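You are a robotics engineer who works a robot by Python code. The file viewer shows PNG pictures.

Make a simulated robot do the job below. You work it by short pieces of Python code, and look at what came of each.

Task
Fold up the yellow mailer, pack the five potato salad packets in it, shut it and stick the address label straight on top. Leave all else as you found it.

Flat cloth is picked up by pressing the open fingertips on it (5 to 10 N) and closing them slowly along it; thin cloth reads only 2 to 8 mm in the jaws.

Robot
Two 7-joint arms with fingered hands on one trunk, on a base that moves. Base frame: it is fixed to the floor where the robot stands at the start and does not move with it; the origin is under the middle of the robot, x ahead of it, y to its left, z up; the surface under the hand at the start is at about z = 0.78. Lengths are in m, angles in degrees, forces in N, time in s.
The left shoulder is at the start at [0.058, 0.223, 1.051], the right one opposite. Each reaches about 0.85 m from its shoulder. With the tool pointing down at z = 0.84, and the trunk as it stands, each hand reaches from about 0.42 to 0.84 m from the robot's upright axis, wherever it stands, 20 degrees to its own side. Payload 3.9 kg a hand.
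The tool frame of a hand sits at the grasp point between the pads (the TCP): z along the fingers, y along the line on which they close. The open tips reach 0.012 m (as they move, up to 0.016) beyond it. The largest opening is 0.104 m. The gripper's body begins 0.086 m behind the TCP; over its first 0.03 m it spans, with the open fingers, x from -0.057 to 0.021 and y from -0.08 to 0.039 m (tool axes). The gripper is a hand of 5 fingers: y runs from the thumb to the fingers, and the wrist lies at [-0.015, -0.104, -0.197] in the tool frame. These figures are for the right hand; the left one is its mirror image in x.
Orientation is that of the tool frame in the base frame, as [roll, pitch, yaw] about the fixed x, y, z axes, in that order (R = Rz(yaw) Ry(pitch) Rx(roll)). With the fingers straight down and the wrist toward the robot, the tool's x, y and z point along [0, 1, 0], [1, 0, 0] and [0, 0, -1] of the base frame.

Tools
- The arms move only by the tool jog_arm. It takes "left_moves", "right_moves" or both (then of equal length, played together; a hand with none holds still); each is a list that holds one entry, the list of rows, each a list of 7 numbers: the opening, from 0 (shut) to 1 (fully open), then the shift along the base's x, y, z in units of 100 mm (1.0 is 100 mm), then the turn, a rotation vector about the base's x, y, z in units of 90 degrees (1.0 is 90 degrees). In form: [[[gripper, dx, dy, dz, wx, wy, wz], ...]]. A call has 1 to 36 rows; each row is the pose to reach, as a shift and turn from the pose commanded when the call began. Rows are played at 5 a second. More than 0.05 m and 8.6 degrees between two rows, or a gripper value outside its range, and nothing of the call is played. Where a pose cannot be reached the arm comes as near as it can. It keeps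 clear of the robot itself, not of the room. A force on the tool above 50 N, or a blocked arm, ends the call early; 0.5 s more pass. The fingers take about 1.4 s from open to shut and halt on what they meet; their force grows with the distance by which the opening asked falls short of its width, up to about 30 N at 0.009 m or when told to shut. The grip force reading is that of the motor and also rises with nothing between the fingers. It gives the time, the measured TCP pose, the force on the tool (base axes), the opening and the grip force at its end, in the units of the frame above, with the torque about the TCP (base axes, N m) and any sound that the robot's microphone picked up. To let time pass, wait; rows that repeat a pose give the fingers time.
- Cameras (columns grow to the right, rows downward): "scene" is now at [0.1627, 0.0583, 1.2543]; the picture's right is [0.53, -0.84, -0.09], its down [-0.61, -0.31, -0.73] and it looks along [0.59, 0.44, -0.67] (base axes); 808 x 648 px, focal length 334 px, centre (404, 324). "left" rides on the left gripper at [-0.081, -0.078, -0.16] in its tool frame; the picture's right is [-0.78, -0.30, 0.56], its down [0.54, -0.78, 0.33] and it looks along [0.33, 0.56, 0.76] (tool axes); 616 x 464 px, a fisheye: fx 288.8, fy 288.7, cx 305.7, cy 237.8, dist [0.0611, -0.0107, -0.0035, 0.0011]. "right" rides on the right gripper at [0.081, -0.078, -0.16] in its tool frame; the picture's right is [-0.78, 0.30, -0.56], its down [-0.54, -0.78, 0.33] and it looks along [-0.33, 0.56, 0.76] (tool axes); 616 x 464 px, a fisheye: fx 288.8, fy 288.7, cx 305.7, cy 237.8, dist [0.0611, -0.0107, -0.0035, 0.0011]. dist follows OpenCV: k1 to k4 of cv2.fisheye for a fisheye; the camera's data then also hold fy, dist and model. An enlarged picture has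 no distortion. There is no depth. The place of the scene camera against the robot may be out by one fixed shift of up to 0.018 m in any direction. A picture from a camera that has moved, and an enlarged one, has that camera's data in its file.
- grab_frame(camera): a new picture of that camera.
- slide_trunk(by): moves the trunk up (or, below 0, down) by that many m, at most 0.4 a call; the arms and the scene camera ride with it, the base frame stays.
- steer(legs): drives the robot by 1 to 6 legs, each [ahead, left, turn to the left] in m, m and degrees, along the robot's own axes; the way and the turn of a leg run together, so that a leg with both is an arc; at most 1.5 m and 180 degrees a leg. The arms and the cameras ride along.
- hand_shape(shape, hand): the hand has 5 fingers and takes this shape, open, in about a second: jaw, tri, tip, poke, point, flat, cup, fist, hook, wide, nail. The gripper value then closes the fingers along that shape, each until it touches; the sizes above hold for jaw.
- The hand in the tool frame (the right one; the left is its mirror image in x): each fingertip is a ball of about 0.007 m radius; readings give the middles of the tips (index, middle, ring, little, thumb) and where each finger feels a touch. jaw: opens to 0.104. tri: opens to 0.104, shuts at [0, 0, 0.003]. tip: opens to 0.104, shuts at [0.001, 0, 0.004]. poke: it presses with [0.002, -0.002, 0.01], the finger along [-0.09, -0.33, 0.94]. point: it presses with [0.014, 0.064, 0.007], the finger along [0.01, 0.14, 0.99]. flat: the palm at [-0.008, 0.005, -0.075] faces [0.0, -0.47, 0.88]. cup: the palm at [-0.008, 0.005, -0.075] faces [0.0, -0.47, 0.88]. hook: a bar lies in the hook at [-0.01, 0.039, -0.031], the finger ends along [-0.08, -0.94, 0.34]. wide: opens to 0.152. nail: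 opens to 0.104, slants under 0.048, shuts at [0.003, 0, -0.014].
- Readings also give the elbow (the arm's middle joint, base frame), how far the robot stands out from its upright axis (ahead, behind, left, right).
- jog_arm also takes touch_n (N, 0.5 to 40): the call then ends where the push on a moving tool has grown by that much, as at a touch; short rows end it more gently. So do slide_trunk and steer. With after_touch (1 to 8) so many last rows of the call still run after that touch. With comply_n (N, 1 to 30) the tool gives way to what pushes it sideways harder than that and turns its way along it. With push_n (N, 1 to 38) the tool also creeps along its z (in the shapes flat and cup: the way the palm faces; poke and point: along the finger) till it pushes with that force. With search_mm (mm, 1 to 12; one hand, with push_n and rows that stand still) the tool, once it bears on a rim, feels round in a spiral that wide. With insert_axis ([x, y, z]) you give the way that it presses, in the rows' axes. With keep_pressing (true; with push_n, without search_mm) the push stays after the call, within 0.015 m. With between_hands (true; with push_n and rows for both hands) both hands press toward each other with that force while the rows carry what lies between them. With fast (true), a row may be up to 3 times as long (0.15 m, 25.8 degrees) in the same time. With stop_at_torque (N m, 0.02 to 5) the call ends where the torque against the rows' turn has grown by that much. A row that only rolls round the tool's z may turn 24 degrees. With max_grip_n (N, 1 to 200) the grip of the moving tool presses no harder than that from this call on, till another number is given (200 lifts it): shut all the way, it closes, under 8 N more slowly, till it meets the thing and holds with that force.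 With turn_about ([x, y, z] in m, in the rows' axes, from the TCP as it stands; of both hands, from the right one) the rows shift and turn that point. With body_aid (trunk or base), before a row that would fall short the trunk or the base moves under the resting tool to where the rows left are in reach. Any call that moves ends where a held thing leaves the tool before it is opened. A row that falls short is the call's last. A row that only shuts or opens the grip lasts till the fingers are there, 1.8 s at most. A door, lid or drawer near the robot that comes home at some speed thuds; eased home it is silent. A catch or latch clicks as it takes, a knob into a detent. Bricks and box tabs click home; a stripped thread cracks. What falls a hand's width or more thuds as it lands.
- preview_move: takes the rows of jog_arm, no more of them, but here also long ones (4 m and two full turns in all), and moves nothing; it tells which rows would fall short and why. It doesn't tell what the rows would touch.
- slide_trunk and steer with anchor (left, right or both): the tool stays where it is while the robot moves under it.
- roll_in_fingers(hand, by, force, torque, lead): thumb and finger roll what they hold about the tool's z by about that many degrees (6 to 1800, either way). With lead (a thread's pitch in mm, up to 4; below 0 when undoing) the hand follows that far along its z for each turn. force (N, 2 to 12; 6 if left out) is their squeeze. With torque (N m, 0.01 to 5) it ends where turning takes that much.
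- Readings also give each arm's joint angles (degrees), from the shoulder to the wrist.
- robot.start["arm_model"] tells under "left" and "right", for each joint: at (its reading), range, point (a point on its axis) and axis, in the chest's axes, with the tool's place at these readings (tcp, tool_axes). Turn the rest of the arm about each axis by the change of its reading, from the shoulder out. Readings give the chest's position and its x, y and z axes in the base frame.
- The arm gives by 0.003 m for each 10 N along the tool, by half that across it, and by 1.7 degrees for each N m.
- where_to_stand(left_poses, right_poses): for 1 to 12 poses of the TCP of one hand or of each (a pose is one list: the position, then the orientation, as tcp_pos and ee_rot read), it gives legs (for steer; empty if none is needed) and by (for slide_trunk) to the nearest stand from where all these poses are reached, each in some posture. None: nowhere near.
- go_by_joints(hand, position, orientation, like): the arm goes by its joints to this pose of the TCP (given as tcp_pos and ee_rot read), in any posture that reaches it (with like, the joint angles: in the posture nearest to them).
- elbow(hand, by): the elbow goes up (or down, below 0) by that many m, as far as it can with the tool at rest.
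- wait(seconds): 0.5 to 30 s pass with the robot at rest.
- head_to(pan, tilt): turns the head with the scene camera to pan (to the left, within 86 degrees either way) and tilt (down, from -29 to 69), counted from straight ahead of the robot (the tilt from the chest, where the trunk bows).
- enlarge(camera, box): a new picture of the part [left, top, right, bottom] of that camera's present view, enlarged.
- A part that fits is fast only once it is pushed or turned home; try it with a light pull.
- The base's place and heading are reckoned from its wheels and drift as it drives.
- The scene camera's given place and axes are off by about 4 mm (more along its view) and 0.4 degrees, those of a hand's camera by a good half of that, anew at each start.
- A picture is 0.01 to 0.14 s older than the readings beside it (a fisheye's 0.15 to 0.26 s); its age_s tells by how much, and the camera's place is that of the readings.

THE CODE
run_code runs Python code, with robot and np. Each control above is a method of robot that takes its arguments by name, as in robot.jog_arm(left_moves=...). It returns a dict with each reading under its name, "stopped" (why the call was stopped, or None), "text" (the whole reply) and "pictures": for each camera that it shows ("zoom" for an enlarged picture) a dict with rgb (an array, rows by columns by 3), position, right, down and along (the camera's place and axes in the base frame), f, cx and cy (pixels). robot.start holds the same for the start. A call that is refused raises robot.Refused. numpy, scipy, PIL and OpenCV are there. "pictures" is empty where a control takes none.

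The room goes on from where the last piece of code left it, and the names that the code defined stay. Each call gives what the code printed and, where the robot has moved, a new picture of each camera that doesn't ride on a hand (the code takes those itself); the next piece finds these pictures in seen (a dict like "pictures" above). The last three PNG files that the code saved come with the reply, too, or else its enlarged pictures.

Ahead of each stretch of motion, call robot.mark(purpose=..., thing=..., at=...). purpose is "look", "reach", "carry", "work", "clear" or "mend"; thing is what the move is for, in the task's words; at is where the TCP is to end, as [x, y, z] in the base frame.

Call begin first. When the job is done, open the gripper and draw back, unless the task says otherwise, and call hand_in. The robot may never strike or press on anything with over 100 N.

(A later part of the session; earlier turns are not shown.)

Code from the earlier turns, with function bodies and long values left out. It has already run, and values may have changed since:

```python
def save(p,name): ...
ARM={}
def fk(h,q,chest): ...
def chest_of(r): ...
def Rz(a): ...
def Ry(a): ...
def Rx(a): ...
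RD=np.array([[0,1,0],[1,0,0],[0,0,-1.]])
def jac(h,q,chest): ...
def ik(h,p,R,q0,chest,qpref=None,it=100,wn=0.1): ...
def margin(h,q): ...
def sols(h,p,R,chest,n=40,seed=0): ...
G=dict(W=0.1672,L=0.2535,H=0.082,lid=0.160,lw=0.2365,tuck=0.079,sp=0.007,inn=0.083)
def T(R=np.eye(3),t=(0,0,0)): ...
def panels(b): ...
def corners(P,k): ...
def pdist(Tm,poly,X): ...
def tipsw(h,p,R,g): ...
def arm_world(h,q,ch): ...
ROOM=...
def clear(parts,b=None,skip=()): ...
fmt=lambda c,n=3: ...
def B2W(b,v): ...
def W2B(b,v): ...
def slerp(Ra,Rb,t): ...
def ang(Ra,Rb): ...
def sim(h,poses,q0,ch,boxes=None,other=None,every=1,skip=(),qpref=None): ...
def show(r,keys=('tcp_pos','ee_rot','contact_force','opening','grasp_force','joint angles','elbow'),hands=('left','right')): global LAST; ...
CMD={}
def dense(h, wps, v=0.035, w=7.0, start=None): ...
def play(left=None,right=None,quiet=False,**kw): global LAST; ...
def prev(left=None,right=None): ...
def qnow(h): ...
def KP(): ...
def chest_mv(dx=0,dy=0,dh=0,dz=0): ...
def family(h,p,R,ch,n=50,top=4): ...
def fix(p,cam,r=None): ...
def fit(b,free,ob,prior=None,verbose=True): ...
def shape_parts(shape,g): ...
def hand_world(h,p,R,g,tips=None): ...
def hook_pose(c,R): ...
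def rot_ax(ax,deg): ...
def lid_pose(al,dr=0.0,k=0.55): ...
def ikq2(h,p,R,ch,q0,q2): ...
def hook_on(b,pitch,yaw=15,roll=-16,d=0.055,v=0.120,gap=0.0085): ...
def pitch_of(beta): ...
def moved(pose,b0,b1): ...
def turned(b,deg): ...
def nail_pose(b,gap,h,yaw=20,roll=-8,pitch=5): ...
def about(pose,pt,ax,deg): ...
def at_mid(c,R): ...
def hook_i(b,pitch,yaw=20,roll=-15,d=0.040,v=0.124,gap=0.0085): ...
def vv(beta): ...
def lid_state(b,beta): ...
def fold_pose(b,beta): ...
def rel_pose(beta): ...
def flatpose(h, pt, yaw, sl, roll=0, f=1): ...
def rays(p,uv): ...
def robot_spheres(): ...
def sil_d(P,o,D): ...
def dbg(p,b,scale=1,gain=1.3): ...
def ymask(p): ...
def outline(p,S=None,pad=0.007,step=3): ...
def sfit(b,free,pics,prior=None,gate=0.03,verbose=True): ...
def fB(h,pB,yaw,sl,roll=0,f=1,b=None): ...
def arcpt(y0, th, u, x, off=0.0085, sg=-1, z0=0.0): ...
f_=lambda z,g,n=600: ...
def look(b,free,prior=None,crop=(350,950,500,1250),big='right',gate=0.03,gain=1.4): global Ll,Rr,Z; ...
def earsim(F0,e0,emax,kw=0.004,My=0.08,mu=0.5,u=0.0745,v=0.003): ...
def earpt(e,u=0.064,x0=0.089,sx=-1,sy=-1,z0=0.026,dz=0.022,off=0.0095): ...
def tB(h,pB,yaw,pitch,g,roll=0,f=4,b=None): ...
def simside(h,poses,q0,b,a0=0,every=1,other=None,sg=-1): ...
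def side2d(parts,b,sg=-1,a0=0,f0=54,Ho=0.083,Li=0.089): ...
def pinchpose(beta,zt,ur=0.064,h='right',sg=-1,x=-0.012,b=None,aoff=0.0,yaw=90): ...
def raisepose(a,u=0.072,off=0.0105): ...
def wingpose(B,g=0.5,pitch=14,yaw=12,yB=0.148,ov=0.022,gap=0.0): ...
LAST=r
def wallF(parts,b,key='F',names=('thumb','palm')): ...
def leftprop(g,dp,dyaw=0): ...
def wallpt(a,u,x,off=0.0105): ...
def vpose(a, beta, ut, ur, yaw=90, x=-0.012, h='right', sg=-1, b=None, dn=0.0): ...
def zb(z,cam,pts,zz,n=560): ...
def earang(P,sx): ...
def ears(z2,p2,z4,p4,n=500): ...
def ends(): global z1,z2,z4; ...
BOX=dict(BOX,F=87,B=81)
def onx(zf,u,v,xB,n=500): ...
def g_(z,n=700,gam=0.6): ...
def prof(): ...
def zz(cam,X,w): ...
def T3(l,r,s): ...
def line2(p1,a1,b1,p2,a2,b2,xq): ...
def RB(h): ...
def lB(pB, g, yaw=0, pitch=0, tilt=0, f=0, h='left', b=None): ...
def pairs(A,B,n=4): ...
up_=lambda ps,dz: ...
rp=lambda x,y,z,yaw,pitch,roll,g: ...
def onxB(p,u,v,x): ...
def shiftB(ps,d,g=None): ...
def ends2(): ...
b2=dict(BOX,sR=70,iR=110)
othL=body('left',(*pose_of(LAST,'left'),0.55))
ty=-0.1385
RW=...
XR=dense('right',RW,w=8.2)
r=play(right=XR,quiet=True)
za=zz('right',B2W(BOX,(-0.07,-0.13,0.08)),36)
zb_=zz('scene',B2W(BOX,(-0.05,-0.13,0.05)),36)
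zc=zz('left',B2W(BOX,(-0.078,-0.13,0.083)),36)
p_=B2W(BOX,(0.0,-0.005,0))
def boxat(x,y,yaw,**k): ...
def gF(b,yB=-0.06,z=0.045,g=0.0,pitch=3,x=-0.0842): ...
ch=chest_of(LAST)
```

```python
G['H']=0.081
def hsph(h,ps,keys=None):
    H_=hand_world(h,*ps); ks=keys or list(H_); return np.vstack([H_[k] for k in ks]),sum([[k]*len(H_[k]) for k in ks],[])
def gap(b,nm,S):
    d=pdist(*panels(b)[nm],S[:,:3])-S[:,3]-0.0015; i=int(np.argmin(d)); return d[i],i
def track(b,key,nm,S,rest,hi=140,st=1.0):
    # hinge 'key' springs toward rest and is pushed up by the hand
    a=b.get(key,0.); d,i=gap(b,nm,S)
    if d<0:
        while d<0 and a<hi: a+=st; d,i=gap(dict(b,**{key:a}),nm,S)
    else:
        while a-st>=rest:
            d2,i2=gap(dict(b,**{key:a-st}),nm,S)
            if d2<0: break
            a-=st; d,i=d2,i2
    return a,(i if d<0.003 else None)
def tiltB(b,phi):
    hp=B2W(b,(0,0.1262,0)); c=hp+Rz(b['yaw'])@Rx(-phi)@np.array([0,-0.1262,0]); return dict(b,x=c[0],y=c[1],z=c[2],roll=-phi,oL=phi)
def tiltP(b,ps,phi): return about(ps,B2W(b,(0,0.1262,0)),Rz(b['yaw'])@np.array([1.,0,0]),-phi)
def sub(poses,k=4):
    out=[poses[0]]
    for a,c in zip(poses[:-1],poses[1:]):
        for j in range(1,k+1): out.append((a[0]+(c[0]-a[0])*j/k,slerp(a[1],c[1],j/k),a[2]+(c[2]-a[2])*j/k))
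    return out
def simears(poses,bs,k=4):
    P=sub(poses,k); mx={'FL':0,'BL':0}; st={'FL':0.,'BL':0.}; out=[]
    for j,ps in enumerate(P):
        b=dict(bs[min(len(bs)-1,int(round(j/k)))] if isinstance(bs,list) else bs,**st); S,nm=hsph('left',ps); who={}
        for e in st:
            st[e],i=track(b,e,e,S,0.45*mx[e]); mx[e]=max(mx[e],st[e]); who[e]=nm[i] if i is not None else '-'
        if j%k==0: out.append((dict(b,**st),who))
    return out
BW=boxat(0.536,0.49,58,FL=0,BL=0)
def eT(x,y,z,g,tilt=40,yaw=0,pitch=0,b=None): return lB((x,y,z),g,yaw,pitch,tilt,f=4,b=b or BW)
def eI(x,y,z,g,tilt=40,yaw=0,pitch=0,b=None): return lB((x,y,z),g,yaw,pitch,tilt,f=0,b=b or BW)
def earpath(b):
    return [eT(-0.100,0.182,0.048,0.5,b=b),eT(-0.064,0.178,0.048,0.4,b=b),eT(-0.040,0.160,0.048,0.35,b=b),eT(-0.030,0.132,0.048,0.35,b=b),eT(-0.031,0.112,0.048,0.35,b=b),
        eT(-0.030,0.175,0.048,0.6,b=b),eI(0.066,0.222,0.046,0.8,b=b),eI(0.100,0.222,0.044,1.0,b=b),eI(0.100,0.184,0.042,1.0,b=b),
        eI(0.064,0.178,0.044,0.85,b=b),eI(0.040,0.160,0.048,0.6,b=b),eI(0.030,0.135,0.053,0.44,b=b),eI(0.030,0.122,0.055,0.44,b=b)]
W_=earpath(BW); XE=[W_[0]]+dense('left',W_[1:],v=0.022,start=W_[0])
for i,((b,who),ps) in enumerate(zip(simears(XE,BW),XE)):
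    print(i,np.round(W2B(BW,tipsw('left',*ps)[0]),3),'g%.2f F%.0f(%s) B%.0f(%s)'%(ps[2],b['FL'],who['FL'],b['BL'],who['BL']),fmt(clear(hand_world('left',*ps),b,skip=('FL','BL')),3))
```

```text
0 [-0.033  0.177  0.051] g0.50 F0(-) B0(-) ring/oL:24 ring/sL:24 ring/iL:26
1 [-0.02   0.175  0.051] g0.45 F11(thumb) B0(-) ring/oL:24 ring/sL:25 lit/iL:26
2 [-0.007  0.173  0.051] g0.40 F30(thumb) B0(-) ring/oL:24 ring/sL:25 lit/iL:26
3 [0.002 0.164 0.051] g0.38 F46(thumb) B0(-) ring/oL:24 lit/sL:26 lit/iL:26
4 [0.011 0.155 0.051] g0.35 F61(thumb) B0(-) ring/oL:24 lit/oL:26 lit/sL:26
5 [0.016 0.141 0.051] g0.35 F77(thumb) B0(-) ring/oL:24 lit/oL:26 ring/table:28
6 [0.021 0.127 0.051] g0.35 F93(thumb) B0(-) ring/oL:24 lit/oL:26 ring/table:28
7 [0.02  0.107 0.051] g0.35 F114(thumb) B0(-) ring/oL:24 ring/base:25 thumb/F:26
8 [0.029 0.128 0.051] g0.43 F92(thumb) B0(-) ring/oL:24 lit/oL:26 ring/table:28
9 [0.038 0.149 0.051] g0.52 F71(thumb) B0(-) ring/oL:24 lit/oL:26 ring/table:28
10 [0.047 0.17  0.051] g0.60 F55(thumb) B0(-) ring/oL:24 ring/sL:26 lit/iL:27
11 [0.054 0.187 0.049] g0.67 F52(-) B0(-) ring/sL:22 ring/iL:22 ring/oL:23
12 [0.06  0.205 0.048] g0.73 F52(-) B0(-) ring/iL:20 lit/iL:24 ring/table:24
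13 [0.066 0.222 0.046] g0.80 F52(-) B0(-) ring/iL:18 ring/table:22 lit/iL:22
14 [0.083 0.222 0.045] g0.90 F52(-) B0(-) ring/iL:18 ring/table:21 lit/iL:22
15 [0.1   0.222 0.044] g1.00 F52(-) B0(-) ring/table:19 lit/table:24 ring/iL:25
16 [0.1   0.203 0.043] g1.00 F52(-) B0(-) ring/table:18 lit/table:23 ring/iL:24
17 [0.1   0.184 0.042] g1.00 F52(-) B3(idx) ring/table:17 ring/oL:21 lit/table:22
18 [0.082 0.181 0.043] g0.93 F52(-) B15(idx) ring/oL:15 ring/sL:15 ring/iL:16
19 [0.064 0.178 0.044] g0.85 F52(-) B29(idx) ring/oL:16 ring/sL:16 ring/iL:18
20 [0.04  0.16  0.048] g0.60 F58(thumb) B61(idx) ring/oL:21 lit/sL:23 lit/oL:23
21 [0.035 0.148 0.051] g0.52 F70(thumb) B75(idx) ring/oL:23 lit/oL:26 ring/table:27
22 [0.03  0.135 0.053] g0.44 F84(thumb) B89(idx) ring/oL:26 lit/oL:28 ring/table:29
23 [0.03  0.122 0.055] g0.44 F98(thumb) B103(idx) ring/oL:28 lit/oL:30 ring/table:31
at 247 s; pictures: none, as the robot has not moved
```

```python
from scipy.optimize import minimize
def boxT(b): return T(Rz(b['yaw'])@Ry(b.get('pitch',0))@Rx(b.get('roll',0)),[b['x'],b['y'],b['z']])
def flap2d(ps,b,x0,omin=0,ko=1.5,rest=(0,0,0)):
    S,nm=hsph('left',ps,['idx','mid','ring','lit','thumb','palm']); Tm=boxT(b); X=(S[:,:3]-Tm[:3,3])@Tm[:3,:3]
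    ex=np.maximum(0,np.abs(X[:,0])-0.079); r=np.sqrt(np.maximum(0,S[:,3]**2-ex**2)); ok=r>0; r=r[ok]+0.002; Pp=np.c_[X[ok,1]-0.1262,X[ok,2]]; nm=[n for n,o in zip(nm,ok) if o]
    def dist(v):
        a=np.radians(np.cumsum(v)); U=np.c_[np.cos(a),np.sin(a)]; N=np.vstack([[0,0],np.cumsum(U*np.array([0.083,0.006,0.084])[:,None],0)])
        D=[];SG=[]
        for j,Lj in enumerate([0.083,0.006,0.084]):
            w=Pp-N[j]; t=np.clip(w@U[j],0,Lj); d=np.linalg.norm(w-t[:,None]*U[j],axis=1); side=w[:,0]*U[j,1]-w[:,1]*U[j,0]
            inside=(side<0)&(w@U[j]>0)&(w@U[j]<Lj); D.append(d); SG.append(np.where(inside,-1,1))
        D=np.array(D); j=np.argmin(D,0); k=np.arange(len(j)); return D[j,k]*np.array(SG)[j,k]-r
    if len(r)==0: return np.array([omin,0,0.]),''
    rs=np.array(rest,float)
    res=minimize(lambda v:(ko*(v[0]-rs[0])**2+(v[1]-rs[1])**2+(v[2]-rs[2])**2)/1000,np.maximum(x0,[omin,0,0]),bounds=[(omin,90),(0,91),(0,110)],constraints={'type':'ineq','fun':lambda v:np.sort(dist(v))[:12]*1000},method='SLSQP',options={'maxiter':80})
    d=dist(res.x); return res.x,','.join(sorted({nm[i] for i in np.where(d<0.001)[0]}))+(' PEN%.0f'%(d.min()*1000) if d.min()<-0.001 else '')
def fI(x,y,z,pitch,g,yaw=-90,roll=0,f=0,b=None): return tB('left',(x,y,z),yaw,pitch,g,roll,f=f,b=b or BW)
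def vL(a,beta,ut,ur,yaw=90,x=-0.012,dn=0.0,b=None): return vpose(a,beta,ut,ur,yaw,x,'left',1,b or BW,dn)
def desc(ps,b):
    t=[W2B(b,x) for x in tipsw('left',*ps)]; y=Rz(-b['yaw'])@ps[1][:,1]; return 'idx%s th%s pit%.0f g%.2f'%(np.round(t[0],3),np.round(t[4],3),np.degrees(np.arctan2(y[2],-y[1])),ps[2])
def raisepath(b):
    return [(fI(-0.055,0.280,-0.020,80,0.15,-70,b=b),35),(fI(-0.055,0.268,0.022,80,0.2,-70,b=b),35),(fI(-0.048,0.256,0.064,80,0.35,-75,b=b),17),(fI(-0.040,0.228,0.104,80,0.55,-80,b=b),0),
            (fI(-0.030,0.180,0.130,80,0.66,-85,b=b),0),(vL(70,52,0.06,0.058,b=b),0),(vL(90,32,0.05,0.058,b=b),0),(vL(90,0,0.048,0.058,b=b),0),(vL(90,-45,0.042,0.058,b=b),0),(vL(90,-85,0.03,0.060,b=b),0)]
RP=raisepath(BW); x0=np.array([35.,0,0])
XS=[RP[0]]
for (a,pa),(c,pc) in zip(RP[:-1],RP[1:]):
    d=dense('left',[c],v=0.02,w=8,start=a); XS+=[(p,pa+(pc-pa)*(i+1)/len(d)) for i,p in enumerate(d)]
BS=[]
for i,(ps,ph) in enumerate(XS):
    bt=tiltB(BW,ph); x0,who=flap2d(ps,bt,x0,omin=ph); bb=dict(bt,oL=x0[0],sL=x0[1],iL=x0[2],FL=85,BL=85); BS.append(bb)
    print(i,'phi%.0f'%ph,desc(ps,BW),np.round(x0).astype(int),'beta%.0f'%(180-x0.sum()),who,'|',fmt(clear(hand_world('left',*ps),bb,skip=('oL','sL','iL','FL','BL')),2))
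```

```text
0 phi35 idx[-0.055  0.28  -0.02 ] th[-0.051  0.288 -0.05 ] pit81 g0.15 [35  0  0] beta145 idx,mid,ring PEN-8 | ring/table:77 mid/table:78
1 phi35 idx[-0.055  0.276 -0.006] th[-0.052  0.284 -0.038] pit81 g0.17 [35  9  8] beta128 idx | ring/table:74 mid/table:75
2 phi35 idx[-0.055  0.272  0.008] th[-0.052  0.281 -0.025] pit81 g0.18 [35  0 18] beta127 idx,mid,ring PEN-13 | ring/table:72 mid/table:72
3 phi35 idx[-0.055  0.268  0.022] th[-0.052  0.277 -0.013] pit81 g0.20 [35 18 17] beta110 idx | ring/table:72 mid/table:72
4 phi26 idx[-0.051  0.262  0.043] th[-0.048  0.272  0.   ] pit80 g0.28 [27 24 22] beta106 idx | thumb/table:72 ring/table:74
5 phi17 idx[-0.048  0.256  0.064] th[-0.045  0.267  0.014] pit80 g0.35 [28 22 20] beta109 idx | thumb/table:68 ring/table:82
6 phi11 idx[-0.045  0.247  0.077] th[-0.042  0.259  0.02 ] pit80 g0.42 [29 23 21] beta107 idx | thumb/table:61 mid/table:87
7 phi6 idx[-0.043  0.237  0.091] th[-0.039  0.251  0.027] pit80 g0.48 [30 23 21] beta106 idx | thumb/table:56 mid/table:94
8 phi0 idx[-0.04   0.228  0.104] th[-0.036  0.242  0.033] pit80 g0.55 [29 24 22] beta105 idx | thumb/table:53 wrist/wall:103
9 phi0 idx[-0.037  0.212  0.113] th[-0.033  0.227  0.038] pit80 g0.59 [32 29 26] beta93 idx | thumb/table:45 lit/wL:88
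10 phi0 idx[-0.033  0.196  0.121] th[-0.029  0.211  0.043] pit80 g0.62 [33 34 32] beta81 idx | thumb/table:42 lit/wL:75
11 phi0 idx[-0.03  0.18  0.13] th[-0.025  0.196  0.048] pit80 g0.66 [41 34 31] beta74 idx,mid,thumb | thumb/table:43 lit/wL:63
12 phi0 idx[-0.026  0.162  0.13 ] th[-0.021  0.183  0.049] pit76 g0.66 [48 35 33] beta64 idx,mid,thumb | thumb/table:44 lit/wL:55
13 phi0 idx[-0.022  0.144  0.13 ] th[-0.016  0.17   0.051] pit73 g0.65 [57 35 32] beta55 idx,mid,thumb | thumb/table:46 lit/wL:51
14 phi0 idx[-0.018  0.127  0.13 ] th[-0.012  0.157  0.053] pit69 g0.65 [69 33 30] beta48 idx,mid,thumb | lit/wL:43 thumb/table:48
15 phi0 idx[-0.018  0.104  0.126] th[-0.012  0.147  0.051] pit61 g0.69 [78 34 31] beta37 idx,mid,thumb | lit/wL:40 palm/wL:41
16 phi0 idx[-0.018  0.082  0.122] th[-0.012  0.137  0.05 ] pit53 g0.73 [89 33 30] beta28 idx,mid,thumb | lit/wL:38 palm/wL:39
17 phi0 idx[-0.018  0.077  0.112] th[-0.012  0.138  0.049] pit47 g0.70 [88 40 36] beta16 idx,mid,thumb | lit/wL:38 palm/wL:39
18 phi0 idx[-0.018  0.072  0.103] th[-0.012  0.138  0.048] pit40 g0.67 [88 45 41] beta6 idx,mid,thumb | lit/wL:38 palm/wL:39
19 phi0 idx[-0.018  0.068  0.093] th[-0.012  0.137  0.048] pit34 g0.65 [88 50 46] beta-4 idx,mid,thumb | lit/wL:38 palm/wL:39
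20 phi0 idx[-0.018  0.069  0.081] th[-0.012  0.138  0.047] pit27 g0.60 [87 56 52] beta-15 idx,mid,thumb | lit/wL:38 palm/wL:39
21 phi0 idx[-0.018  0.07   0.07 ] th[-0.012  0.138  0.046] pit20 g0.55 [87 61 58] beta-26 idx,mid,thumb | lit/wL:38 palm/wL:38
22 phi0 idx[-0.018  0.073  0.059] th[-0.012  0.138  0.044] pit14 g0.50 [87 67 63] beta-36 idx,mid,thumb | thumb/base:37 lit/wL:38
23 phi0 idx[-0.018  0.076  0.048] th[-0.012  0.137  0.042] pit7 g0.45 [88 71 68] beta-47 idx,mid,thumb | thumb/base:35 thumb/table:37
24 phi0 idx[-0.018  0.086  0.039] th[-0.012  0.137  0.039] pit1 g0.35 [88 77 74] beta-59 idx,mid,thumb | mid/base:30 idx/base:31
25 phi0 idx[-0.018  0.096  0.03 ] th[-0.012  0.137  0.035] pit-5 g0.25 [53 54 95] beta-21 idx,lit,mid,ring,thumb PEN-25 | mid/base:22 idx/base:22
26 phi0 idx[-0.018  0.107  0.023] th[-0.012  0.137  0.03 ] pit-11 g0.15 [ 50  73 110] beta-53 thumb PEN-1 | mid/base:15 idx/base:15
at 247 s; pictures: none, as the robot has not moved
```

```python
PHI=44
def thL(a,u,x,yaw,pitch,roll,g,b,off=0.0105,dz=0):
    p=np.array(arcpt(0.1262,a,u,x,off=off,sg=1))+[0,0,dz]; return tB('left',p,yaw,pitch,g,roll,f=4,b=b)
def plan_left(b):
    ears=earpath(b); hold=ears[-1]
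    hp=B2W(b,(0.0,0.122,0.055)); q=tiltP(b,(hp,np.eye(3),0),PHI)[0]
    hold2=eI(0.030,*W2B(b,q)[1:],0.44,tilt=58,b=b)
    out=[eI(0.020,0.25,0.075,0.35,tilt=62,b=b),eI(-0.010,0.335,0.030,0.2,tilt=78,b=b),tB('left',(-0.062,0.325,-0.034),-82,88,0.1,90,b=b),thL(0,0.070,-0.060,-78,88,90,0.1,b,dz=-0.016)]
    lift=[(thL(0,0.070,-0.060,-78,88,90,0.1,b),PHI),(thL(22,0.070,-0.058,-80,88,85,0.1,b),PHI-22),(thL(45,0.068,-0.052,-82,86,72,0.2,b),0),(thL(68,0.062,-0.040,-86,84,42,0.45,b),0),(thL(88,0.055,-0.022,-90,78,10,0.68,b),0)]
    fold=[vL(90,45,0.052,0.056,b=b),vL(90,0,0.048,0.058,b=b),vL(90,-45,0.042,0.058,b=b),vL(90,-85,0.03,0.060,b=b)]
    return ears,hold2,out,lift,fold
def rate(b,ch,verbose=False):
    ears,hold2,out,lift,fold=plan_left(b)
    L=[ears[0],ears[4],ears[7],ears[-1],hold2]+out+[l[0] for l in lift]+fold
    R=[gF(BOX,z=0.055),gF(b,z=0.055),tiltP(b,gF(b,z=0.055),PHI)]
    res=[]
    for h,PS,q0 in (('left',L,np.radians([10,30,-10,110,30,-60,10])),('right',R,np.radians([70,5,-85,85,30,-70,70]))):
        q=q0; worst=99; wl=9; we=0; Q=[]
        for ps in PS:
            q,e=ik(h,ps[0],ps[1],q,ch,qpref=q0,it=80,wn=0.03); worst=min(worst,margin(h,q)); we=max(we,e); Q.append(q)
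            P=fk(h,q,ch)[2]; wl=min(wl,min(ROOM['wall'][0]+ROOM['wall'][1]*p[0]-p[1]-0.06 for p in P[3:]))
        res.append('%s m%.0f e%.0f wall%.0f'%(h,worst,we*1000,wl*1000))
        if verbose: print(np.round(np.degrees(Q)).astype(int))
    return res
for psi,cx,cy in ((45,0.52,0.49),(58,0.53,0.49)):
    b=boxat(cx,cy,psi,FL=0,BL=0)
    for dx,dy,dh in ((0,0,15),(0,0,30),(0,0.06,20),(0.04,0,25),(0.03,0.06,30),(0,0,42)):
        print(psi,(dx,dy,dh),rate(b,chest_mv(dx,dy,dh)))
```

```text
45 (0, 0, 15) ['left m6 e0 wall-7', 'right m2 e0 wall243']
45 (0, 0, 30) ['left m7 e0 wall-7', 'right m1 e4 wall243']
45 (0, 0.06, 20) ['left m1 e0 wall-7', 'right m1 e4 wall243']
45 (0.04, 0, 25) ['left m7 e0 wall-7', 'right m1 e4 wall243']
45 (0.03, 0.06, 30) ['left m2 e0 wall-7', 'right m1 e1 wall243']
45 (0, 0, 42) ['left m4 e0 wall-7', 'right m1 e2 wall243']
58 (0, 0, 15) ['left m1 e4 wall102', 'right m2 e0 wall243']
58 (0, 0, 30) ['left m1 e1 wall102', 'right m1 e4 wall243']
58 (0, 0.06, 20) ['left m5 e0 wall-16', 'right m1 e4 wall243']
58 (0.04, 0, 25) ['left m1 e1 wall102', 'right m1 e4 wall243']
58 (0.03, 0.06, 30) ['left m1 e5 wall102', 'right m1 e1 wall243']
58 (0, 0, 42) ['left m1 e1 wall102', 'right m1 e2 wall243']
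at 247 s; pictures: none, as the robot has not moved
```

```python
def best(h,ps,ch,n=24):
    S=sols(h,ps[0],ps[1],ch,n=n); 
    def sc(q):
        P=fk(h,q,ch)[2]; wl=min(ROOM['wall'][0]+ROOM['wall'][1]*p[0]-p[1]-0.065 for p in P[3:])
        return min(margin(h,q),wl*1000/2)
    S.sort(key=lambda q:-sc(q)); return [(np.round(np.degrees(q)).astype(int).tolist(),round(sc(q))) for q in S[:2]]
b=boxat(0.53,0.49,55,FL=0,BL=0); ch=chest_mv(0,0,25)
ears,hold2,out,lift,fold=plan_left(b)
for nm,ps in zip('e0 e4 e7 e12 hold2 o0 o1 o2 o3 l0 l1 l2 l3 l4 f0 f1 f2 f3'.split(),[ears[0],ears[4],ears[7],ears[-1],hold2]+out+[l[0] for l in lift]+fold):
    w=ps[0]+ps[1]@[0.015,-0.104,-0.197]; print(nm,np.round(w,2),best('left',ps,ch))
for ps in [gF(BOX,z=0.055),gF(b,z=0.055),tiltP(b,gF(b,z=0.055),PHI)]:
    w=ps[0]+ps[1]@[-0.015,-0.104,-0.197]; print(np.round(w,2),best('right',ps,ch))
```

```text
e0 [0.17 0.54 0.97] [([18, 28, -39, 122, 0, -71, 94], 22), ([10, 16, -27, 122, -2, -71, 79], 22)]
e4 [0.26 0.55 0.97] [([28, 17, -37, 103, 3, -67, 87], 40), ([28, 16, -37, 103, 3, -67, 87], 39)]
e7 [0.19 0.65 0.97] [([13, 11, -5, 109, 14, -65, 54], 34), ([13, 9, -3, 109, 13, -66, 51], 32)]
e12 [0.25 0.56 0.98] [([35, 27, -48, 105, 8, -66, 99], 39), ([28, 19, -36, 105, 5, -67, 87], 39)]
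hold2 [0.19 0.6  0.91] [([14, 27, -30, 107, 6, -40, 96], 37), ([5, 0, -4, 107, 18, -47, 51], 23)]
o0 [0.11 0.65 0.93] [([-2, 0, 11, 118, 36, -54, 38], 23), ([-2, 3, 9, 118, -145, 52, -138], 19)]
o1 [0.02 0.69 0.83] [([-19, 40, -8, 108, -16, 5, 132], 36), ([-16, 50, -19, 108, -114, -11, -124], 24)]
o2 [0.01 0.64 0.74] [([-17, 30, -17, 94, 31, 23, 81], 49), ([-11, 41, -33, 94, -120, -32, -119], 43)]
o3 [0.12 0.55 0.75] [([10, 32, -55, 90, 92, 42, 30], 49), ([-6, 13, -23, 90, 55, 17, 45], 36)]
l0 [0.12 0.55 0.76] [([10, 33, -55, 94, 96, 41, 26], 47), ([-4, 20, -30, 94, 77, 22, 28], 43)]
l1 [0.12 0.56 0.78] [([10, 35, -54, 97, 95, 40, 23], 41), ([-7, 15, -21, 97, 59, 13, 37], 38)]
l2 [0.14 0.57 0.8 ] [([3, 26, -34, 97, 70, 23, 25], 47), ([0, 21, -28, 97, 58, 18, 32], 44)]
l3 [0.18 0.62 0.79] [([15, 29, -41, 86, 35, 34, 41], 50), ([20, 33, -49, 86, 47, 38, 33], 38)]
l4 [0.24 0.67 0.82] [([20, 19, -24, 75, -24, 47, 66], 42), ([17, 10, -9, 75, -45, 53, 77], 33)]
f0 [0.25 0.69 0.88] [([22, 15, -14, 81, -66, 48, 91], 38), ([22, 14, -13, 81, 113, -49, -88], 37)]
f1 [0.29 0.66 0.96] [([30, 15, -19, 88, -108, 56, 131], 38), ([29, 13, -16, 88, 70, -58, -50], 36)]
f2 [0.34 0.63 1.01] [([44, 17, -35, 83, 56, -70, -27], 40), ([44, 17, -35, 83, 56, -70, -27], 40)]
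f3 [0.38 0.6  1.03] [([57, 18, -53, 75, 58, -76, -18], 39), ([55, 16, -48, 75, 55, -79, -20], 36)]
[0.24 0.54 1.03] [([83, -6, -102, 81, -127, 105, -48], 10), ([112, -22, -137, 81, -87, 72, -38], 1)]
[0.48 0.28 1.03] [([70, 41, -80, 90, 57, -48, 25], 54), ([48, 31, -44, 90, 45, -65, 9], 50)]
[0.29 0.42 1.1 ] [([39, -2, -40, 108, -20, -98, -14], 17), ([65, 16, -70, 108, 9, -102, 20], 13)]
at 247 s; pictures: none, as the robot has not moved
```

```python
def gFt(b,yB=-0.055,z=0.055,g=0.0,pitch=3,tilt=0,x=-0.0842):
    R=Rz(b['yaw'])@Rx(tilt)@Ry(-pitch)@RD; return (B2W(b,(x,yB,z)),R,g)   # tilt>0: wrist toward -y_B
for psi in (50,58):
  b=boxat(0.53,0.49,psi,FL=0,BL=0); ears,hold2,out,lift,fold=plan_left(b)
  for dh in (0,20):
    ch=chest_mv(0,0,dh); print('psi',psi,'dh',dh)
    print(' L',[best('left',ps,ch,14)[0][1] if best('left',ps,ch,14) else None for ps in [gFt(BOX,0.03),gFt(b,0.03),ears[0],ears[7],hold2,out[1],out[2],lift[0][0],lift[3][0],lift[4][0],fold[0],fold[3]]])
    print(' R',[best('right',ps,ch,14)[:1] for ps in [gFt(b,tilt=22),tiltP(b,gFt(b,tilt=22),PHI)]])
```

```text
psi 50 dh 0
 L [18, 7, 1, 14, 13, 11, 23, 38, 34, 29, 32, 17]
 R [[([80, 5, -97, 52, 114, -38, -11], 28)], [([78, -6, -78, 84, -145, 78, -151], 17)]]
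psi 50 dh 20
 L [29, 12, 21, 14, 32, 6, 24, 50, 29, 27, 32, 38]
 R [[([49, 26, -41, 79, 64, -61, 6], 49)], [([68, 14, -65, 102, 26, -93, 30], 22)]]
psi 58 dh 0
 L [18, 6, 1, 5, 3, 11, 22, 34, 39, 37, 25, 17]
 R [[([67, -7, -49, 33, 78, -63, -29], 16)], [([76, -2, -75, 86, -142, 74, -162], 10)]]
psi 58 dh 20
 L [29, 8, 18, 12, 31, 31, 43, 45, 47, 34, 28, 36]
 R [[([53, 24, -42, 69, 73, -64, -8], 47)], [([64, 17, -61, 104, 29, -88, 20], 27)]]
at 247 s; pictures: none, as the robot has not moved
```

```python
b=boxat(0.53,0.49,58,FL=0,BL=0)
for dh in (20,28):
    ch=chest_mv(0,0,dh)
    for tl in (22,32):
        print(dh,tl,[best('right',ps,ch,16)[:1] for ps in [gFt(BOX,-0.05,tilt=tl),gFt(boxat(0.49,0.49,20),-0.05,tilt=tl),gFt(b,-0.05,tilt=tl),tiltP(b,gFt(b,-0.05,tilt=tl),PHI)]])
for tl in (22,32):
    for yB in (-0.05,-0.04):
        print(tl,yB,fmt(clear(hand_world('right',*gFt(b,yB,g=0.02,tilt=tl)),b,skip=('F',)),4),np.round([W2B(b,t) for t in tipsw('right',*gFt(b,yB,tilt=tl))],3).tolist(), fmt(clear(hand_world('right',*gFt(b,yB,g=0.02,tilt=tl)),b,skip=[k for k in panels(b) if k!='F']+['table','card','wall']),5))
```

```text
20 22 [[([89, -6, -113, 92, 45, -90, 155], 17)], [([32, 19, -41, 109, 18, -75, 56], 35)], [([53, 24, -42, 70, 73, -64, -7], 47)], [([64, 17, -61, 104, 28, -89, 21], 26)]]
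20 32 [[([74, 1, -102, 98, 22, -97, 152], 18)], [([30, 24, -39, 109, 25, -64, 59], 35)], [([54, 23, -41, 62, 84, -65, -12], 46)], [([96, 26, -98, 102, -125, 60, -134], 38)]]
28 22 [[([88, 2, -112, 98, 44, -95, 159], 13)], [([29, 30, -39, 115, 19, -75, 64], 29)], [([49, 37, -43, 80, 76, -59, -1], 56)], [([57, 23, -52, 111, 25, -94, 20], 21)]]
28 32 [[([25, -4, -51, 103, -30, -97, 101], 18)], [([26, 34, -38, 115, 24, -63, 68], 29)], [([49, 36, -42, 73, 89, -60, -7], 55)], [([95, 37, -97, 110, -128, 64, -131], 34)]]
22 -0.05 lit/iR:1 lit/sR:1 lit/oR:6 lit/FR:7 [[-0.077, -0.043, 0.054], [-0.077, -0.059, 0.048], [-0.076, -0.075, 0.045], [-0.075, -0.094, 0.051], [-0.092, -0.049, 0.052]] idx/F:-1 mid/F:-1 ring/F:-0 lit/F:1 thumb/F:1
22 -0.04 lit/iR:9 lit/sR:9 lit/oR:15 lit/FR:16 [[-0.077, -0.033, 0.054], [-0.077, -0.049, 0.048], [-0.076, -0.065, 0.045], [-0.075, -0.084, 0.051], [-0.092, -0.039, 0.052]] idx/F:-1 mid/F:-1 ring/F:-0 lit/F:1 thumb/F:1
32 -0.05 lit/sR:-10 lit/iR:-10 lit/oR:-5 lit/FR:-4 [[-0.077, -0.043, 0.055], [-0.077, -0.057, 0.046], [-0.076, -0.073, 0.041], [-0.075, -0.092, 0.043], [-0.092, -0.048, 0.052]] idx/F:-1 mid/F:-1 ring/F:-0 lit/F:0 thumb/F:1
32 -0.04 lit/iR:-3 lit/sR:-3 lit/oR:2 lit/FR:3 [[-0.077, -0.033, 0.055], [-0.077, -0.047, 0.046], [-0.076, -0.063, 0.041], [-0.075, -0.082, 0.043], [-0.092, -0.038, 0.052]] idx/F:-1 mid/F:-1 ring/F:-0 lit/F:0 thumb/F:1
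at 247 s; pictures: none, as the robot has not moved
```

```python
for dh in (0,12,20):
    ch=chest_mv(0,0,dh)
    for yB in (0.0,0.06):
        print(dh,yB,[best('left',ps,ch,16)[:1] for ps in [gFt(BOX,yB,tilt=-25),gFt(boxat(0.49,0.49,20),yB,tilt=-25),gFt(b,yB,tilt=-25)]])
```

```text
0 0.0 [[([10, 21, 23, 108, 59, -95, -12], 20)], [([6, 9, -2, 125, 10, -82, 38], 19)], [([20, -8, -16, 106, -35, -89, 74], 15)]]
0 0.06 [[([17, 23, 28, 97, 59, -99, -21], 14)], [([2, 14, 7, 127, 20, -81, 33], 17)], [([11, -7, -13, 118, -35, -90, 68], 16)]]
12 0.0 [[([23, 15, 9, 99, 54, -95, -15], 20)], [([28, 30, -39, 116, 19, -72, 66], 28)], [([35, 2, -43, 95, -17, -94, 93], 21)]]
12 0.06 [[([29, 17, 13, 87, 54, -97, -23], 14)], [([12, 7, -4, 118, 17, -81, 27], 26)], [([20, -3, -29, 109, -27, -92, 77], 20)]]
20 0.0 [[([29, 14, -3, 92, 55, -91, -15], 24)], [([31, 20, -40, 109, 19, -72, 58], 35)], [([90, 5, -114, 88, 40, -77, 148], 24)]]
20 0.06 [[([36, 12, 5, 79, 52, -95, -26], 14)], [([31, 31, -39, 112, 28, -68, 57], 32)], [([27, -2, -40, 102, -21, -92, 83], 21)]]
at 247 s; pictures: none, as the robot has not moved
```

```python
BW=boxat(0.53,0.49,58,FL=0,BL=0); BOX.update(FL=0,BL=0)
cl=CMD['left']; cr=CMD['right']
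gl=gFt(BOX,0.0,z=0.05,g=0.3,tilt=-22,pitch=4)
XL=dense('left',[shiftB(cl,(-0.004,0.022,0.006))+(2,),gl+(5,)])
pre=gFt(BW,-0.04,tilt=20,g=0.4)
WAITR=(np.array([0.50,0.215,0.935]),pre[1],0.4)
XR=dense('right',[shiftB(cr,(0,-0.022,0.012),0.6)+(2,),WAITR],w=8.2)
print(len(XL),len(XR)); ch=chest_of(LAST)
QL=sim('left',XL,qnow('left'),ch,BOX,None,skip=('table',)); QR=sim('right',XR,qnow('right'),ch,BOX,None,every=2)
# the turn of the box
ch2=chest_mv(0,0,20)
def boxpath(b0,b1,n):
    out=[]
    for i in range(1,n+1):
        t=i/n; ty_=min(1,t*2.2); tx_=t**1.2
        out.append(dict(b0,x=b0['x']+(b1['x']-b0['x'])*tx_,y=b0['y']+(b1['y']-b0['y'])*ty_,yaw=b0['yaw']+(b1['yaw']-b0['yaw'])*t))
    return out
def boxclear(b,parts=None):
    P=panels(b); pts=np.vstack([np.linspace(c[i],c[(i+1)%len(c)],6) for c in [corners(P,k) for k in P] for i in range(len(c))])
    o=clear({'box':np.c_[pts,np.zeros(len(pts))]},None,skip=('table',)); return fmt(o,2)
BP=boxpath(BOX,BW,14); XT=[gFt(b,0.0,z=0.05,g=0.0,tilt=-22,pitch=4) for b in BP]
qr,_=ik('right',WAITR[0],WAITR[1],QR[-1],ch2); othR={**hand_world('right',*WAITR),**arm_world('right',qr,ch2)}; print(np.degrees(qr).round(),fmt(clear(othR,BW),3))
for b in BP[::2]: print(round(b['yaw']),boxclear(b),'| right arm',fmt(clear(othR,b,skip=('table','card','wall')),1))
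ql,_=ik('left',gl[0],gl[1],QL[-1],ch2); sim('left',XT,ql,ch2,BP,othR,every=2,skip=('F','table'));
```

```text
7 10
0 [0.353 0.461 0.801] e0 [  3  28  -6 122  40 -76  14] m22 | idx/iR:-4 thumb/F:2 idx/FR:2 ring/base:2
1 [0.355 0.472 0.804] e0 [  3  29  -4 122  42 -76  13] m22 | lit/F:4 palm/F:4 thumb/F:5 ring/base:5
2 [0.358 0.492 0.81 ] e0 [  3  31  -1 120  48 -75  10] m24 | lit/F:3 palm/F:6 ring/base:11 thumb/F:11
3 [0.361 0.512 0.816] e0 [  2  34   3 118  53 -74   7] m26 | lit/F:5 palm/F:9 thumb/F:12 ring/F:13
4 [0.364 0.532 0.821] e0 [  2  36   6 116  59 -74   3] m28 | lit/F:6 palm/F:12 thumb/F:13 ring/F:14
5 [0.367 0.552 0.827] e0 [  2  37   8 113  64 -74   0] m31 | lit/F:7 ring/F:14 thumb/F:15 palm/F:15
6 [0.37  0.573 0.833] e0 [  2  39  11 110  69 -74  -4] m34 | lit/F:7 idx/F:14 mid/F:14 ring/F:14
0 [0.399 0.418 0.855] e0 [ 49  20 -92  83  67  38   0] m43 | ring/oR:7 ring/sR:7 ring/iR:9 mid/sR:9
2 [0.408 0.383 0.871] e0 [ 53  28 -91  92  72  27   0] m51 | lit/wR:8 ring/wR:22 mid/oR:30 mid/sR:30
4 [0.434 0.335 0.889] e0 [ 71  35 -99  97  73  11  15] m47 | mid/wR:-2 ring/wR:3 idx/wR:12 lit/wR:21
6 [0.461 0.287 0.907] e0 [ 105   28 -134   93   61   19   55] m13 | idx/wR:18 mid/wR:32 ring/wR:48 lit/wR:66
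8 [0.487 0.239 0.926] e0 [ 116   20 -146   82   26   30  102] m1 | idx/wR:68 mid/wR:82 ring/wR:97 lit/card:100
9 [0.5   0.215 0.935] e0 [ 116   18 -146   73   10   40  119] m1 | lit/card:91 idx/wR:94 ring/card:101 mid/wR:108
[ 125.   53. -146.   95.  -23.   30.  141.] lit/card:91 ring/card:101 palm/card:109
-14 box/wall:16 box/card:136 | right arm idx/wR:79
-3 box/wall:36 box/card:114 | right arm idx/wR:71
8 box/wall:56 box/card:87 | right arm mid/wR:92
19 box/wall:64 box/card:71 | right arm ring/wR:125
30 box/wall:71 box/card:90 | right arm idx/oR:113
41 box/card:77 box/wall:90 | right arm idx/oR:115
52 box/card:63 box/wall:119 | right arm mid/oR:132
0 [0.371 0.556 0.833] e0 [ 28  26 -19  99  59 -75  -1] m40 | ring/base:32 mid/base:34 lit/base:38 thumb/base:39 | other upper/upper:316
2 [0.378 0.523 0.833] e0 [ 25  22 -21 106  44 -73  15] m38 | ring/base:32 mid/base:34 lit/base:38 thumb/base:39 | other idx/idx:293
4 [0.389 0.49  0.833] e0 [ 23  15 -24 110  27 -75  30] m34 | ring/base:32 mid/base:34 lit/base:38 thumb/base:39 | other idx/idx:264
6 [0.405 0.462 0.833] e0 [ 22   8 -28 110  10 -78  41] m31 | ring/base:32 mid/base:34 lit/base:38 thumb/base:39 | other cam/idx:238
8 [0.424 0.447 0.833] e0 [ 23   1 -30 107  -4 -80  51] m24 | ring/base:32 mid/base:34 lit/base:38 thumb/base:39 | other cam/idx:196
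10 [0.447 0.434 0.833] e0 [ 24  -6 -32 101 -17 -82  61] m17 | ring/base:32 mid/base:34 lit/base:38 thumb/base:39 | other cam/idx:153
12 [0.472 0.423 0.833] e0 [ 27 -13 -33  91 -28 -84  71] m10 | ring/base:32 mid/base:34 lit/base:38 thumb/base:39 | other cam/idx:109
13 [0.485 0.419 0.833] e0 [ 30 -16 -33  85 -32 -85  77] m7 | ring/base:32 mid/base:34 lit/base:38 thumb/base:39 | other cam/idx:89
at 247 s; pictures: none, as the robot has not moved
```

```python
def jpath(h,q0,q1,g0,g1,ch,target=None,v=0.04,w=8.0,start=None):
    N=200; P=[fk(h,q0+(q1-q0)*t,ch)[:2] for t in np.linspace(0,1,N+1)]
    # remove the model's offset at both ends
    out=[]; d0=(start[0]-P[0][0],start[1]@P[0][1].T) if start else (np.zeros(3),np.eye(3)); d1=(target[0]-P[-1][0],target[1]@P[-1][1].T) if target else (np.zeros(3),np.eye(3))
    P=[(p+d0[0]*(1-t)+d1[0]*t,slerp(d0[1],d1[1],t)@R) for (p,R),t in zip(P,np.linspace(0,1,N+1))]
    c=np.r_[0,np.cumsum([max(np.linalg.norm(b_[0]-a_[0])/v,ang(a_[1],b_[1])/w) for a_,b_ in zip(P[:-1],P[1:])])]
    n=int(np.ceil(c[-1]*1.03))
    for i in range(1,n+1):
        j=int(np.argmin(np.abs(c-c[-1]*i/n))) if i<n else N; out.append((P[j][0],P[j][1],g0+(g1-g0)*i/n))
    return out
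def nearq(h,ps,ch,qref,n=30,mmin=15):
    S=[q for q in sols(h,ps[0],ps[1],ch,n=n) if margin(h,q)>mmin]; S.sort(key=lambda q:np.abs(q-qref).sum()); 
    q,e=ik(h,ps[0],ps[1],S[0],ch,qpref=qref,it=100,wn=0.05)
    return q if margin(h,q)>mmin and e<1e-3 else S[0]
WAITR=(np.array([0.485,0.225,0.935]),pre[1],0.4)
a1=shiftB(cr,(0,-0.022,0.012),0.6); a2=shiftB(cr,(-0.005,-0.075,0.018),0.55)
XR=dense('right',[a1+(2,),a2+(2,)])
q2,_=ik('right',a2[0],a2[1],qnow('right'),ch); q3=nearq('right',WAITR,ch,np.radians([45,25,-50,85,65,-55,0])); print(np.degrees(q2).round(),np.degrees(q3).round())
XR+=jpath('right',q2,q3,0.55,0.4,ch,WAITR,start=a2)
QR=sim('right',XR,qnow('right'),ch,BOX,None,every=1); prev(right=XR)
```

```text
[ 48.  31. -92.  95.  66.  38.  -1.] [ 62.  23. -45.  78.  83. -78. -12.]
0 [0.399 0.418 0.855] e0 [ 49  20 -92  83  67  38   0] m43 | ring/oR:7 ring/sR:7 ring/iR:9 mid/sR:9
1 [0.395 0.407 0.861] e0 [ 49  22 -92  86  67  37  -1] m45 | ring/oR:18 ring/sR:18 mid/oR:19 mid/sR:19
2 [0.384 0.383 0.864] e0 [ 48  27 -92  90  67  38  -1] m50 | mid/oR:36 mid/sR:36 lit/wR:36 ring/oR:38
3 [0.373 0.359 0.867] e0 [ 48  31 -92  95  66  38  -1] m49 | thumb/table:48 lit/wR:49 ring/wR:54 mid/oR:60
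4 [0.407 0.362 0.86 ] e0 [ 51  31 -90  93  71  29  -4] m51 | lit/wR:22 ring/wR:23 mid/wR:35 mid/oR:40
5 [0.438 0.359 0.856] e0 [ 54  30 -88  91  76  18  -7] m53 | ring/wR:3 mid/wR:4 lit/wR:18 idx/wR:20
6 [0.466 0.35  0.855] e0 [ 55  29 -83  90  84   6 -14] m52 | idx/wR:-9 mid/wR:5 idx/oR:22 ring/wR:22
7 [0.488 0.337 0.857] e0 [ 55  28 -74  88  72  -9  -4] m51 | idx/wR:12 palm/wR:29 mid/wR:30 idx/oR:34
8 [0.504 0.319 0.864] e0 [ 61  29 -75  86  77 -18  -3] m52 | idx/wR:33 palm/wR:42 mid/wR:52 idx/oR:56
9 [0.511 0.298 0.875] e0 [ 67  29 -77  84  85 -28  -6] m52 | idx/wR:51 palm/wR:60 lit/card:65 mid/wR:69
10 [0.51  0.275 0.892] e0 [ 71  30 -76  82  93 -38  -8] m53 | idx/wR:62 lit/card:70 ring/card:76 palm/wR:78
11 [0.5   0.251 0.911] e0 [ 75  31 -76  80  99 -49 -11] m54 | idx/wR:67 lit/card:83 mid/wR:83 ring/card:91
12 [0.485 0.225 0.935] e0 [ 79  32 -75  78 105 -60 -14] m55 | idx/wR:78 mid/wR:92 lit/card:104 ring/wR:106
every row is in reach
at 247 s; pictures: scene
```

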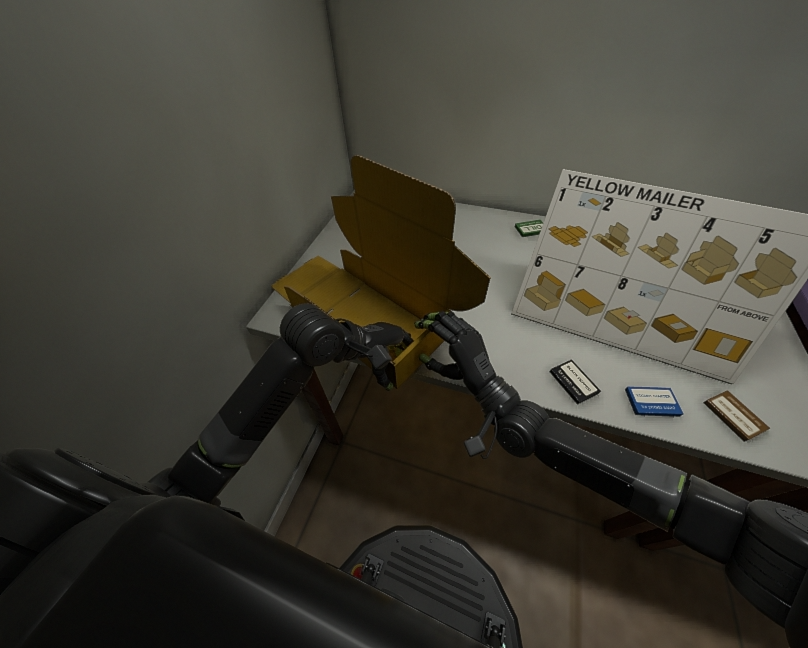

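```python
WAITR=(np.array([0.45,0.235,0.93]),pre[1],0.4)
q3=nearq('right',WAITR,ch,np.radians([45,25,-50,85,65,-55,0]))
J_=jpath('right',q2,q3,0.55,0.4,ch,WAITR,start=a2)
XR=dense('right',[a1+(2,),a2+(2,)])+[(a2[0]+(WAITR[0]-a2[0])*(i+1)/len(J_),p[1],p[2]) for i,p in enumerate(J_)]
QR=sim('right',XR,qnow('right'),ch,BOX,None,every=2)
gl=gFt(BOX,0.02,z=0.05,g=0.3,tilt=-25,pitch=4)
XL=dense('left',[shiftB(cl,(-0.004,0.022,0.006))+(2,),gl+(6,)])
XL+=[(gl[0],gl[1],0.0)]*2
QL=sim('left',XL,qnow('left'),ch,BOX,None,every=3,skip=('table',))
qr,_=ik('right',WAITR[0],WAITR[1],QR[-1],ch2); othR={**hand_world('right',*WAITR),**arm_world('right',qr,ch2)}; print(np.degrees(qr).round())
XT=[gFt(b,0.02,z=0.05,g=0.0,tilt=-25,pitch=4) for b in BP]
ql,_=ik('left',gl[0],gl[1],QL[-1],ch2); sim('left',XT,ql,ch2,BP,othR,every=4,skip=('F','table'))
print([fmt(clear(othR,b,skip=('table','card','wall')),1) for b in BP[::3]])
```

```text
0 [0.399 0.418 0.855] e0 [ 49  20 -92  83  67  38   0] m43 | ring/oR:7 ring/sR:7 ring/iR:9 mid/sR:9
2 [0.384 0.383 0.864] e0 [ 48  27 -92  90  67  38  -1] m50 | mid/oR:36 mid/sR:36 lit/wR:36 ring/oR:38
4 [0.382 0.345 0.874] e0 [ 49  35 -89 101  73  27  -7] m43 | lit/wR:43 ring/wR:45 thumb/table:55 mid/wR:57
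6 [0.399 0.318 0.888] e0 [ 63  41 -94 108 112  14 -35] m36 | ring/wR:32 mid/wR:38 lit/wR:38 idx/wR:49
8 [0.416 0.29  0.902] e0 [  91   40 -116  109  144    9  -45] m20 | mid/wR:32 idx/wR:35 ring/wR:36 lit/wR:51
10 [0.433 0.263 0.916] e0 [ 108   34 -128  102  155   -7  -41] m9 | idx/wR:41 mid/wR:47 ring/wR:57 lit/wR:74
12 [0.45  0.235 0.93 ] e0 [ 113   28 -131   88  158  -30  -37] m6 | idx/wR:61 mid/wR:71 ring/wR:82 palm/wR:97
0 [0.353 0.461 0.801] e0 [  3  28  -6 122  40 -76  14] m22 | idx/iR:-4 thumb/F:2 idx/FR:2 ring/base:2
3 [0.362 0.512 0.814] e0 [  2  33   2 118  54 -74   7] m26 | lit/F:3 palm/F:7 thumb/F:12 ring/F:12
6 [0.373 0.572 0.828] e0 [  3  38  10 109  69 -74  -4] m35 | lit/F:4 ring/F:12 palm/F:13 thumb/F:15
9 [0.376 0.592 0.833] e0 [  4  40  12 105  73 -75  -8] m39 | idx/F:-2 mid/F:-2 ring/F:-1 lit/F:-0
[ 127.   55. -146.  107.  143.  -23.  -25.]
0 [0.376 0.576 0.833] e0 [ 30  27 -17  94  64 -75  -4] m40 | lit/FL:25 palm/FL:27 ring/base:31 mid/base:34 | other idx/idx:307
4 [0.386 0.509 0.833] e0 [ 22  18 -21 109  33 -72  28] m35 | lit/FL:25 palm/FL:27 ring/base:31 mid/base:34 | other idx/idx:252
8 [0.414 0.465 0.833] e0 [ 20   4 -28 110   0 -78  51] m27 | lit/FL:25 palm/FL:27 ring/base:31 mid/base:34 | other cam/idx:176
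12 [0.456 0.435 0.833] e0 [ 23 -11 -32  97 -27 -83  71] m12 | lit/FL:25 palm/FL:27 ring/base:31 mid/base:34 | other cam/idx:93
13 [0.468 0.429 0.833] e0 [ 25 -14 -32  92 -32 -84  76] m9 | lit/FL:25 palm/FL:27 ring/base:31 mid/base:34 | other cam/idx:74
['idx/wR:58', 'ring/wR:87', 'idx/oR:97', 'mid/oR:102', 'ring/oR:136']
at 247 s; pictures: none, as the robot has not moved
```

```python
def jpath2(h,start,target,q0,q1,ch,via=(),v=0.04,w=8.0):
    pts=np.array([start[0],*via,target[0]],float); s=np.r_[0,np.cumsum(np.linalg.norm(np.diff(pts,axis=0),axis=1))]; s/=s[-1]
    N=80; P=[]; ts=np.linspace(0,1,N+1)
    if len(via):
        from scipy.interpolate import PchipInterpolator as PI; fp=PI(s,pts)
    else: fp=lambda t:pts[0]+(pts[1]-pts[0])*t
    for t in ts:
        q=q0+(q1-q0)*t; p=fp(t)
        for k in range(8):
            pp,RR_,_,J=jac(h,q,ch); Jp=J[:3,:4]; q=q.copy(); q[:4]+=Jp.T@np.linalg.solve(Jp@Jp.T+1e-5*np.eye(3),p-pp)
        P.append((p,RR_))
    D0=start[1]@P[0][1].T; D1=target[1]@P[-1][1].T
    P=[(p,slerp(D0,D1,t)@R) for (p,R),t in zip(P,ts)]
    c=np.r_[0,np.cumsum([max(np.linalg.norm(b_[0]-a_[0])/v,ang(a_[1],b_[1])/w) for a_,b_ in zip(P[:-1],P[1:])])]
    n=int(np.ceil(c[-1]*1.02)); out=[]
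    for i in range(1,n+1):
        x=np.interp(c[-1]*i/n,c,np.arange(N+1)); j=min(int(x),N-1); f=x-j
        out.append((P[j][0]+(P[j+1][0]-P[j][0])*f,slerp(P[j][1],P[j+1][1],f),start[2]+(target[2]-start[2])*i/n))
    return out
XR=dense('right',[a1+(2,),a2+(2,)])+jpath2('right',a2,WAITR,q2,q3,ch)
print(np.degrees(q3).round())
QR=sim('right',XR,qnow('right'),ch,BOX,None,every=1); prev(left=XL); prev(right=XR)
```

```text
[ 59.  26. -46.  88.  82. -76.  -6.]
0 [0.399 0.418 0.855] e0 [ 49  20 -92  83  67  38   0] m43 | ring/oR:7 ring/sR:7 ring/iR:9 mid/sR:9
1 [0.395 0.407 0.861] e0 [ 49  22 -92  86  67  37  -1] m45 | ring/oR:18 ring/sR:18 mid/oR:19 mid/sR:19
2 [0.384 0.383 0.864] e0 [ 48  27 -92  90  67  38  -1] m50 | mid/oR:36 mid/sR:36 lit/wR:36 ring/oR:38
3 [0.373 0.359 0.867] e0 [ 48  31 -92  95  66  38  -1] m49 | thumb/table:48 lit/wR:49 ring/wR:54 mid/oR:60
4 [0.382 0.345 0.875] e0 [ 51  36 -91 100  72  28  -3] m44 | lit/wR:42 ring/wR:44 thumb/table:56 mid/wR:57
5 [0.39  0.331 0.882] e0 [ 54  39 -88 104  78  17  -7] m40 | ring/wR:36 lit/wR:37 mid/wR:46 idx/wR:60
6 [0.399 0.317 0.889] e0 [ 53  41 -80 106  94   2 -23] m38 | ring/wR:30 lit/wR:35 mid/wR:38 idx/wR:50
7 [0.408 0.303 0.896] e0 [  76   42 -103  107  115    7  -31] m37 | ring/wR:29 mid/wR:32 lit/wR:38 idx/wR:42
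8 [0.417 0.289 0.903] e0 [  90   40 -114  107  126    4  -33] m33 | mid/wR:31 ring/wR:33 idx/wR:37 lit/wR:46
9 [0.426 0.274 0.91 ] e0 [ 100   37 -121  105  131   -2  -31] m26 | mid/wR:37 idx/wR:37 ring/wR:43 lit/wR:58
10 [0.435 0.26  0.918] e0 [ 105   35 -123  101  134  -11  -28] m24 | idx/wR:42 mid/wR:47 ring/wR:56 lit/wR:71
11 [0.443 0.246 0.924] e0 [ 107   34 -122   95  137  -23  -26] m25 | idx/wR:51 mid/wR:59 ring/wR:70 lit/wR:85
12 [0.45  0.235 0.93 ] e0 [ 106   32 -120   88  141  -34  -26] m23 | idx/wR:61 mid/wR:71 ring/wR:82 palm/wR:97
every row is in reach
every row is in reach
at 247 s; pictures: scene
```

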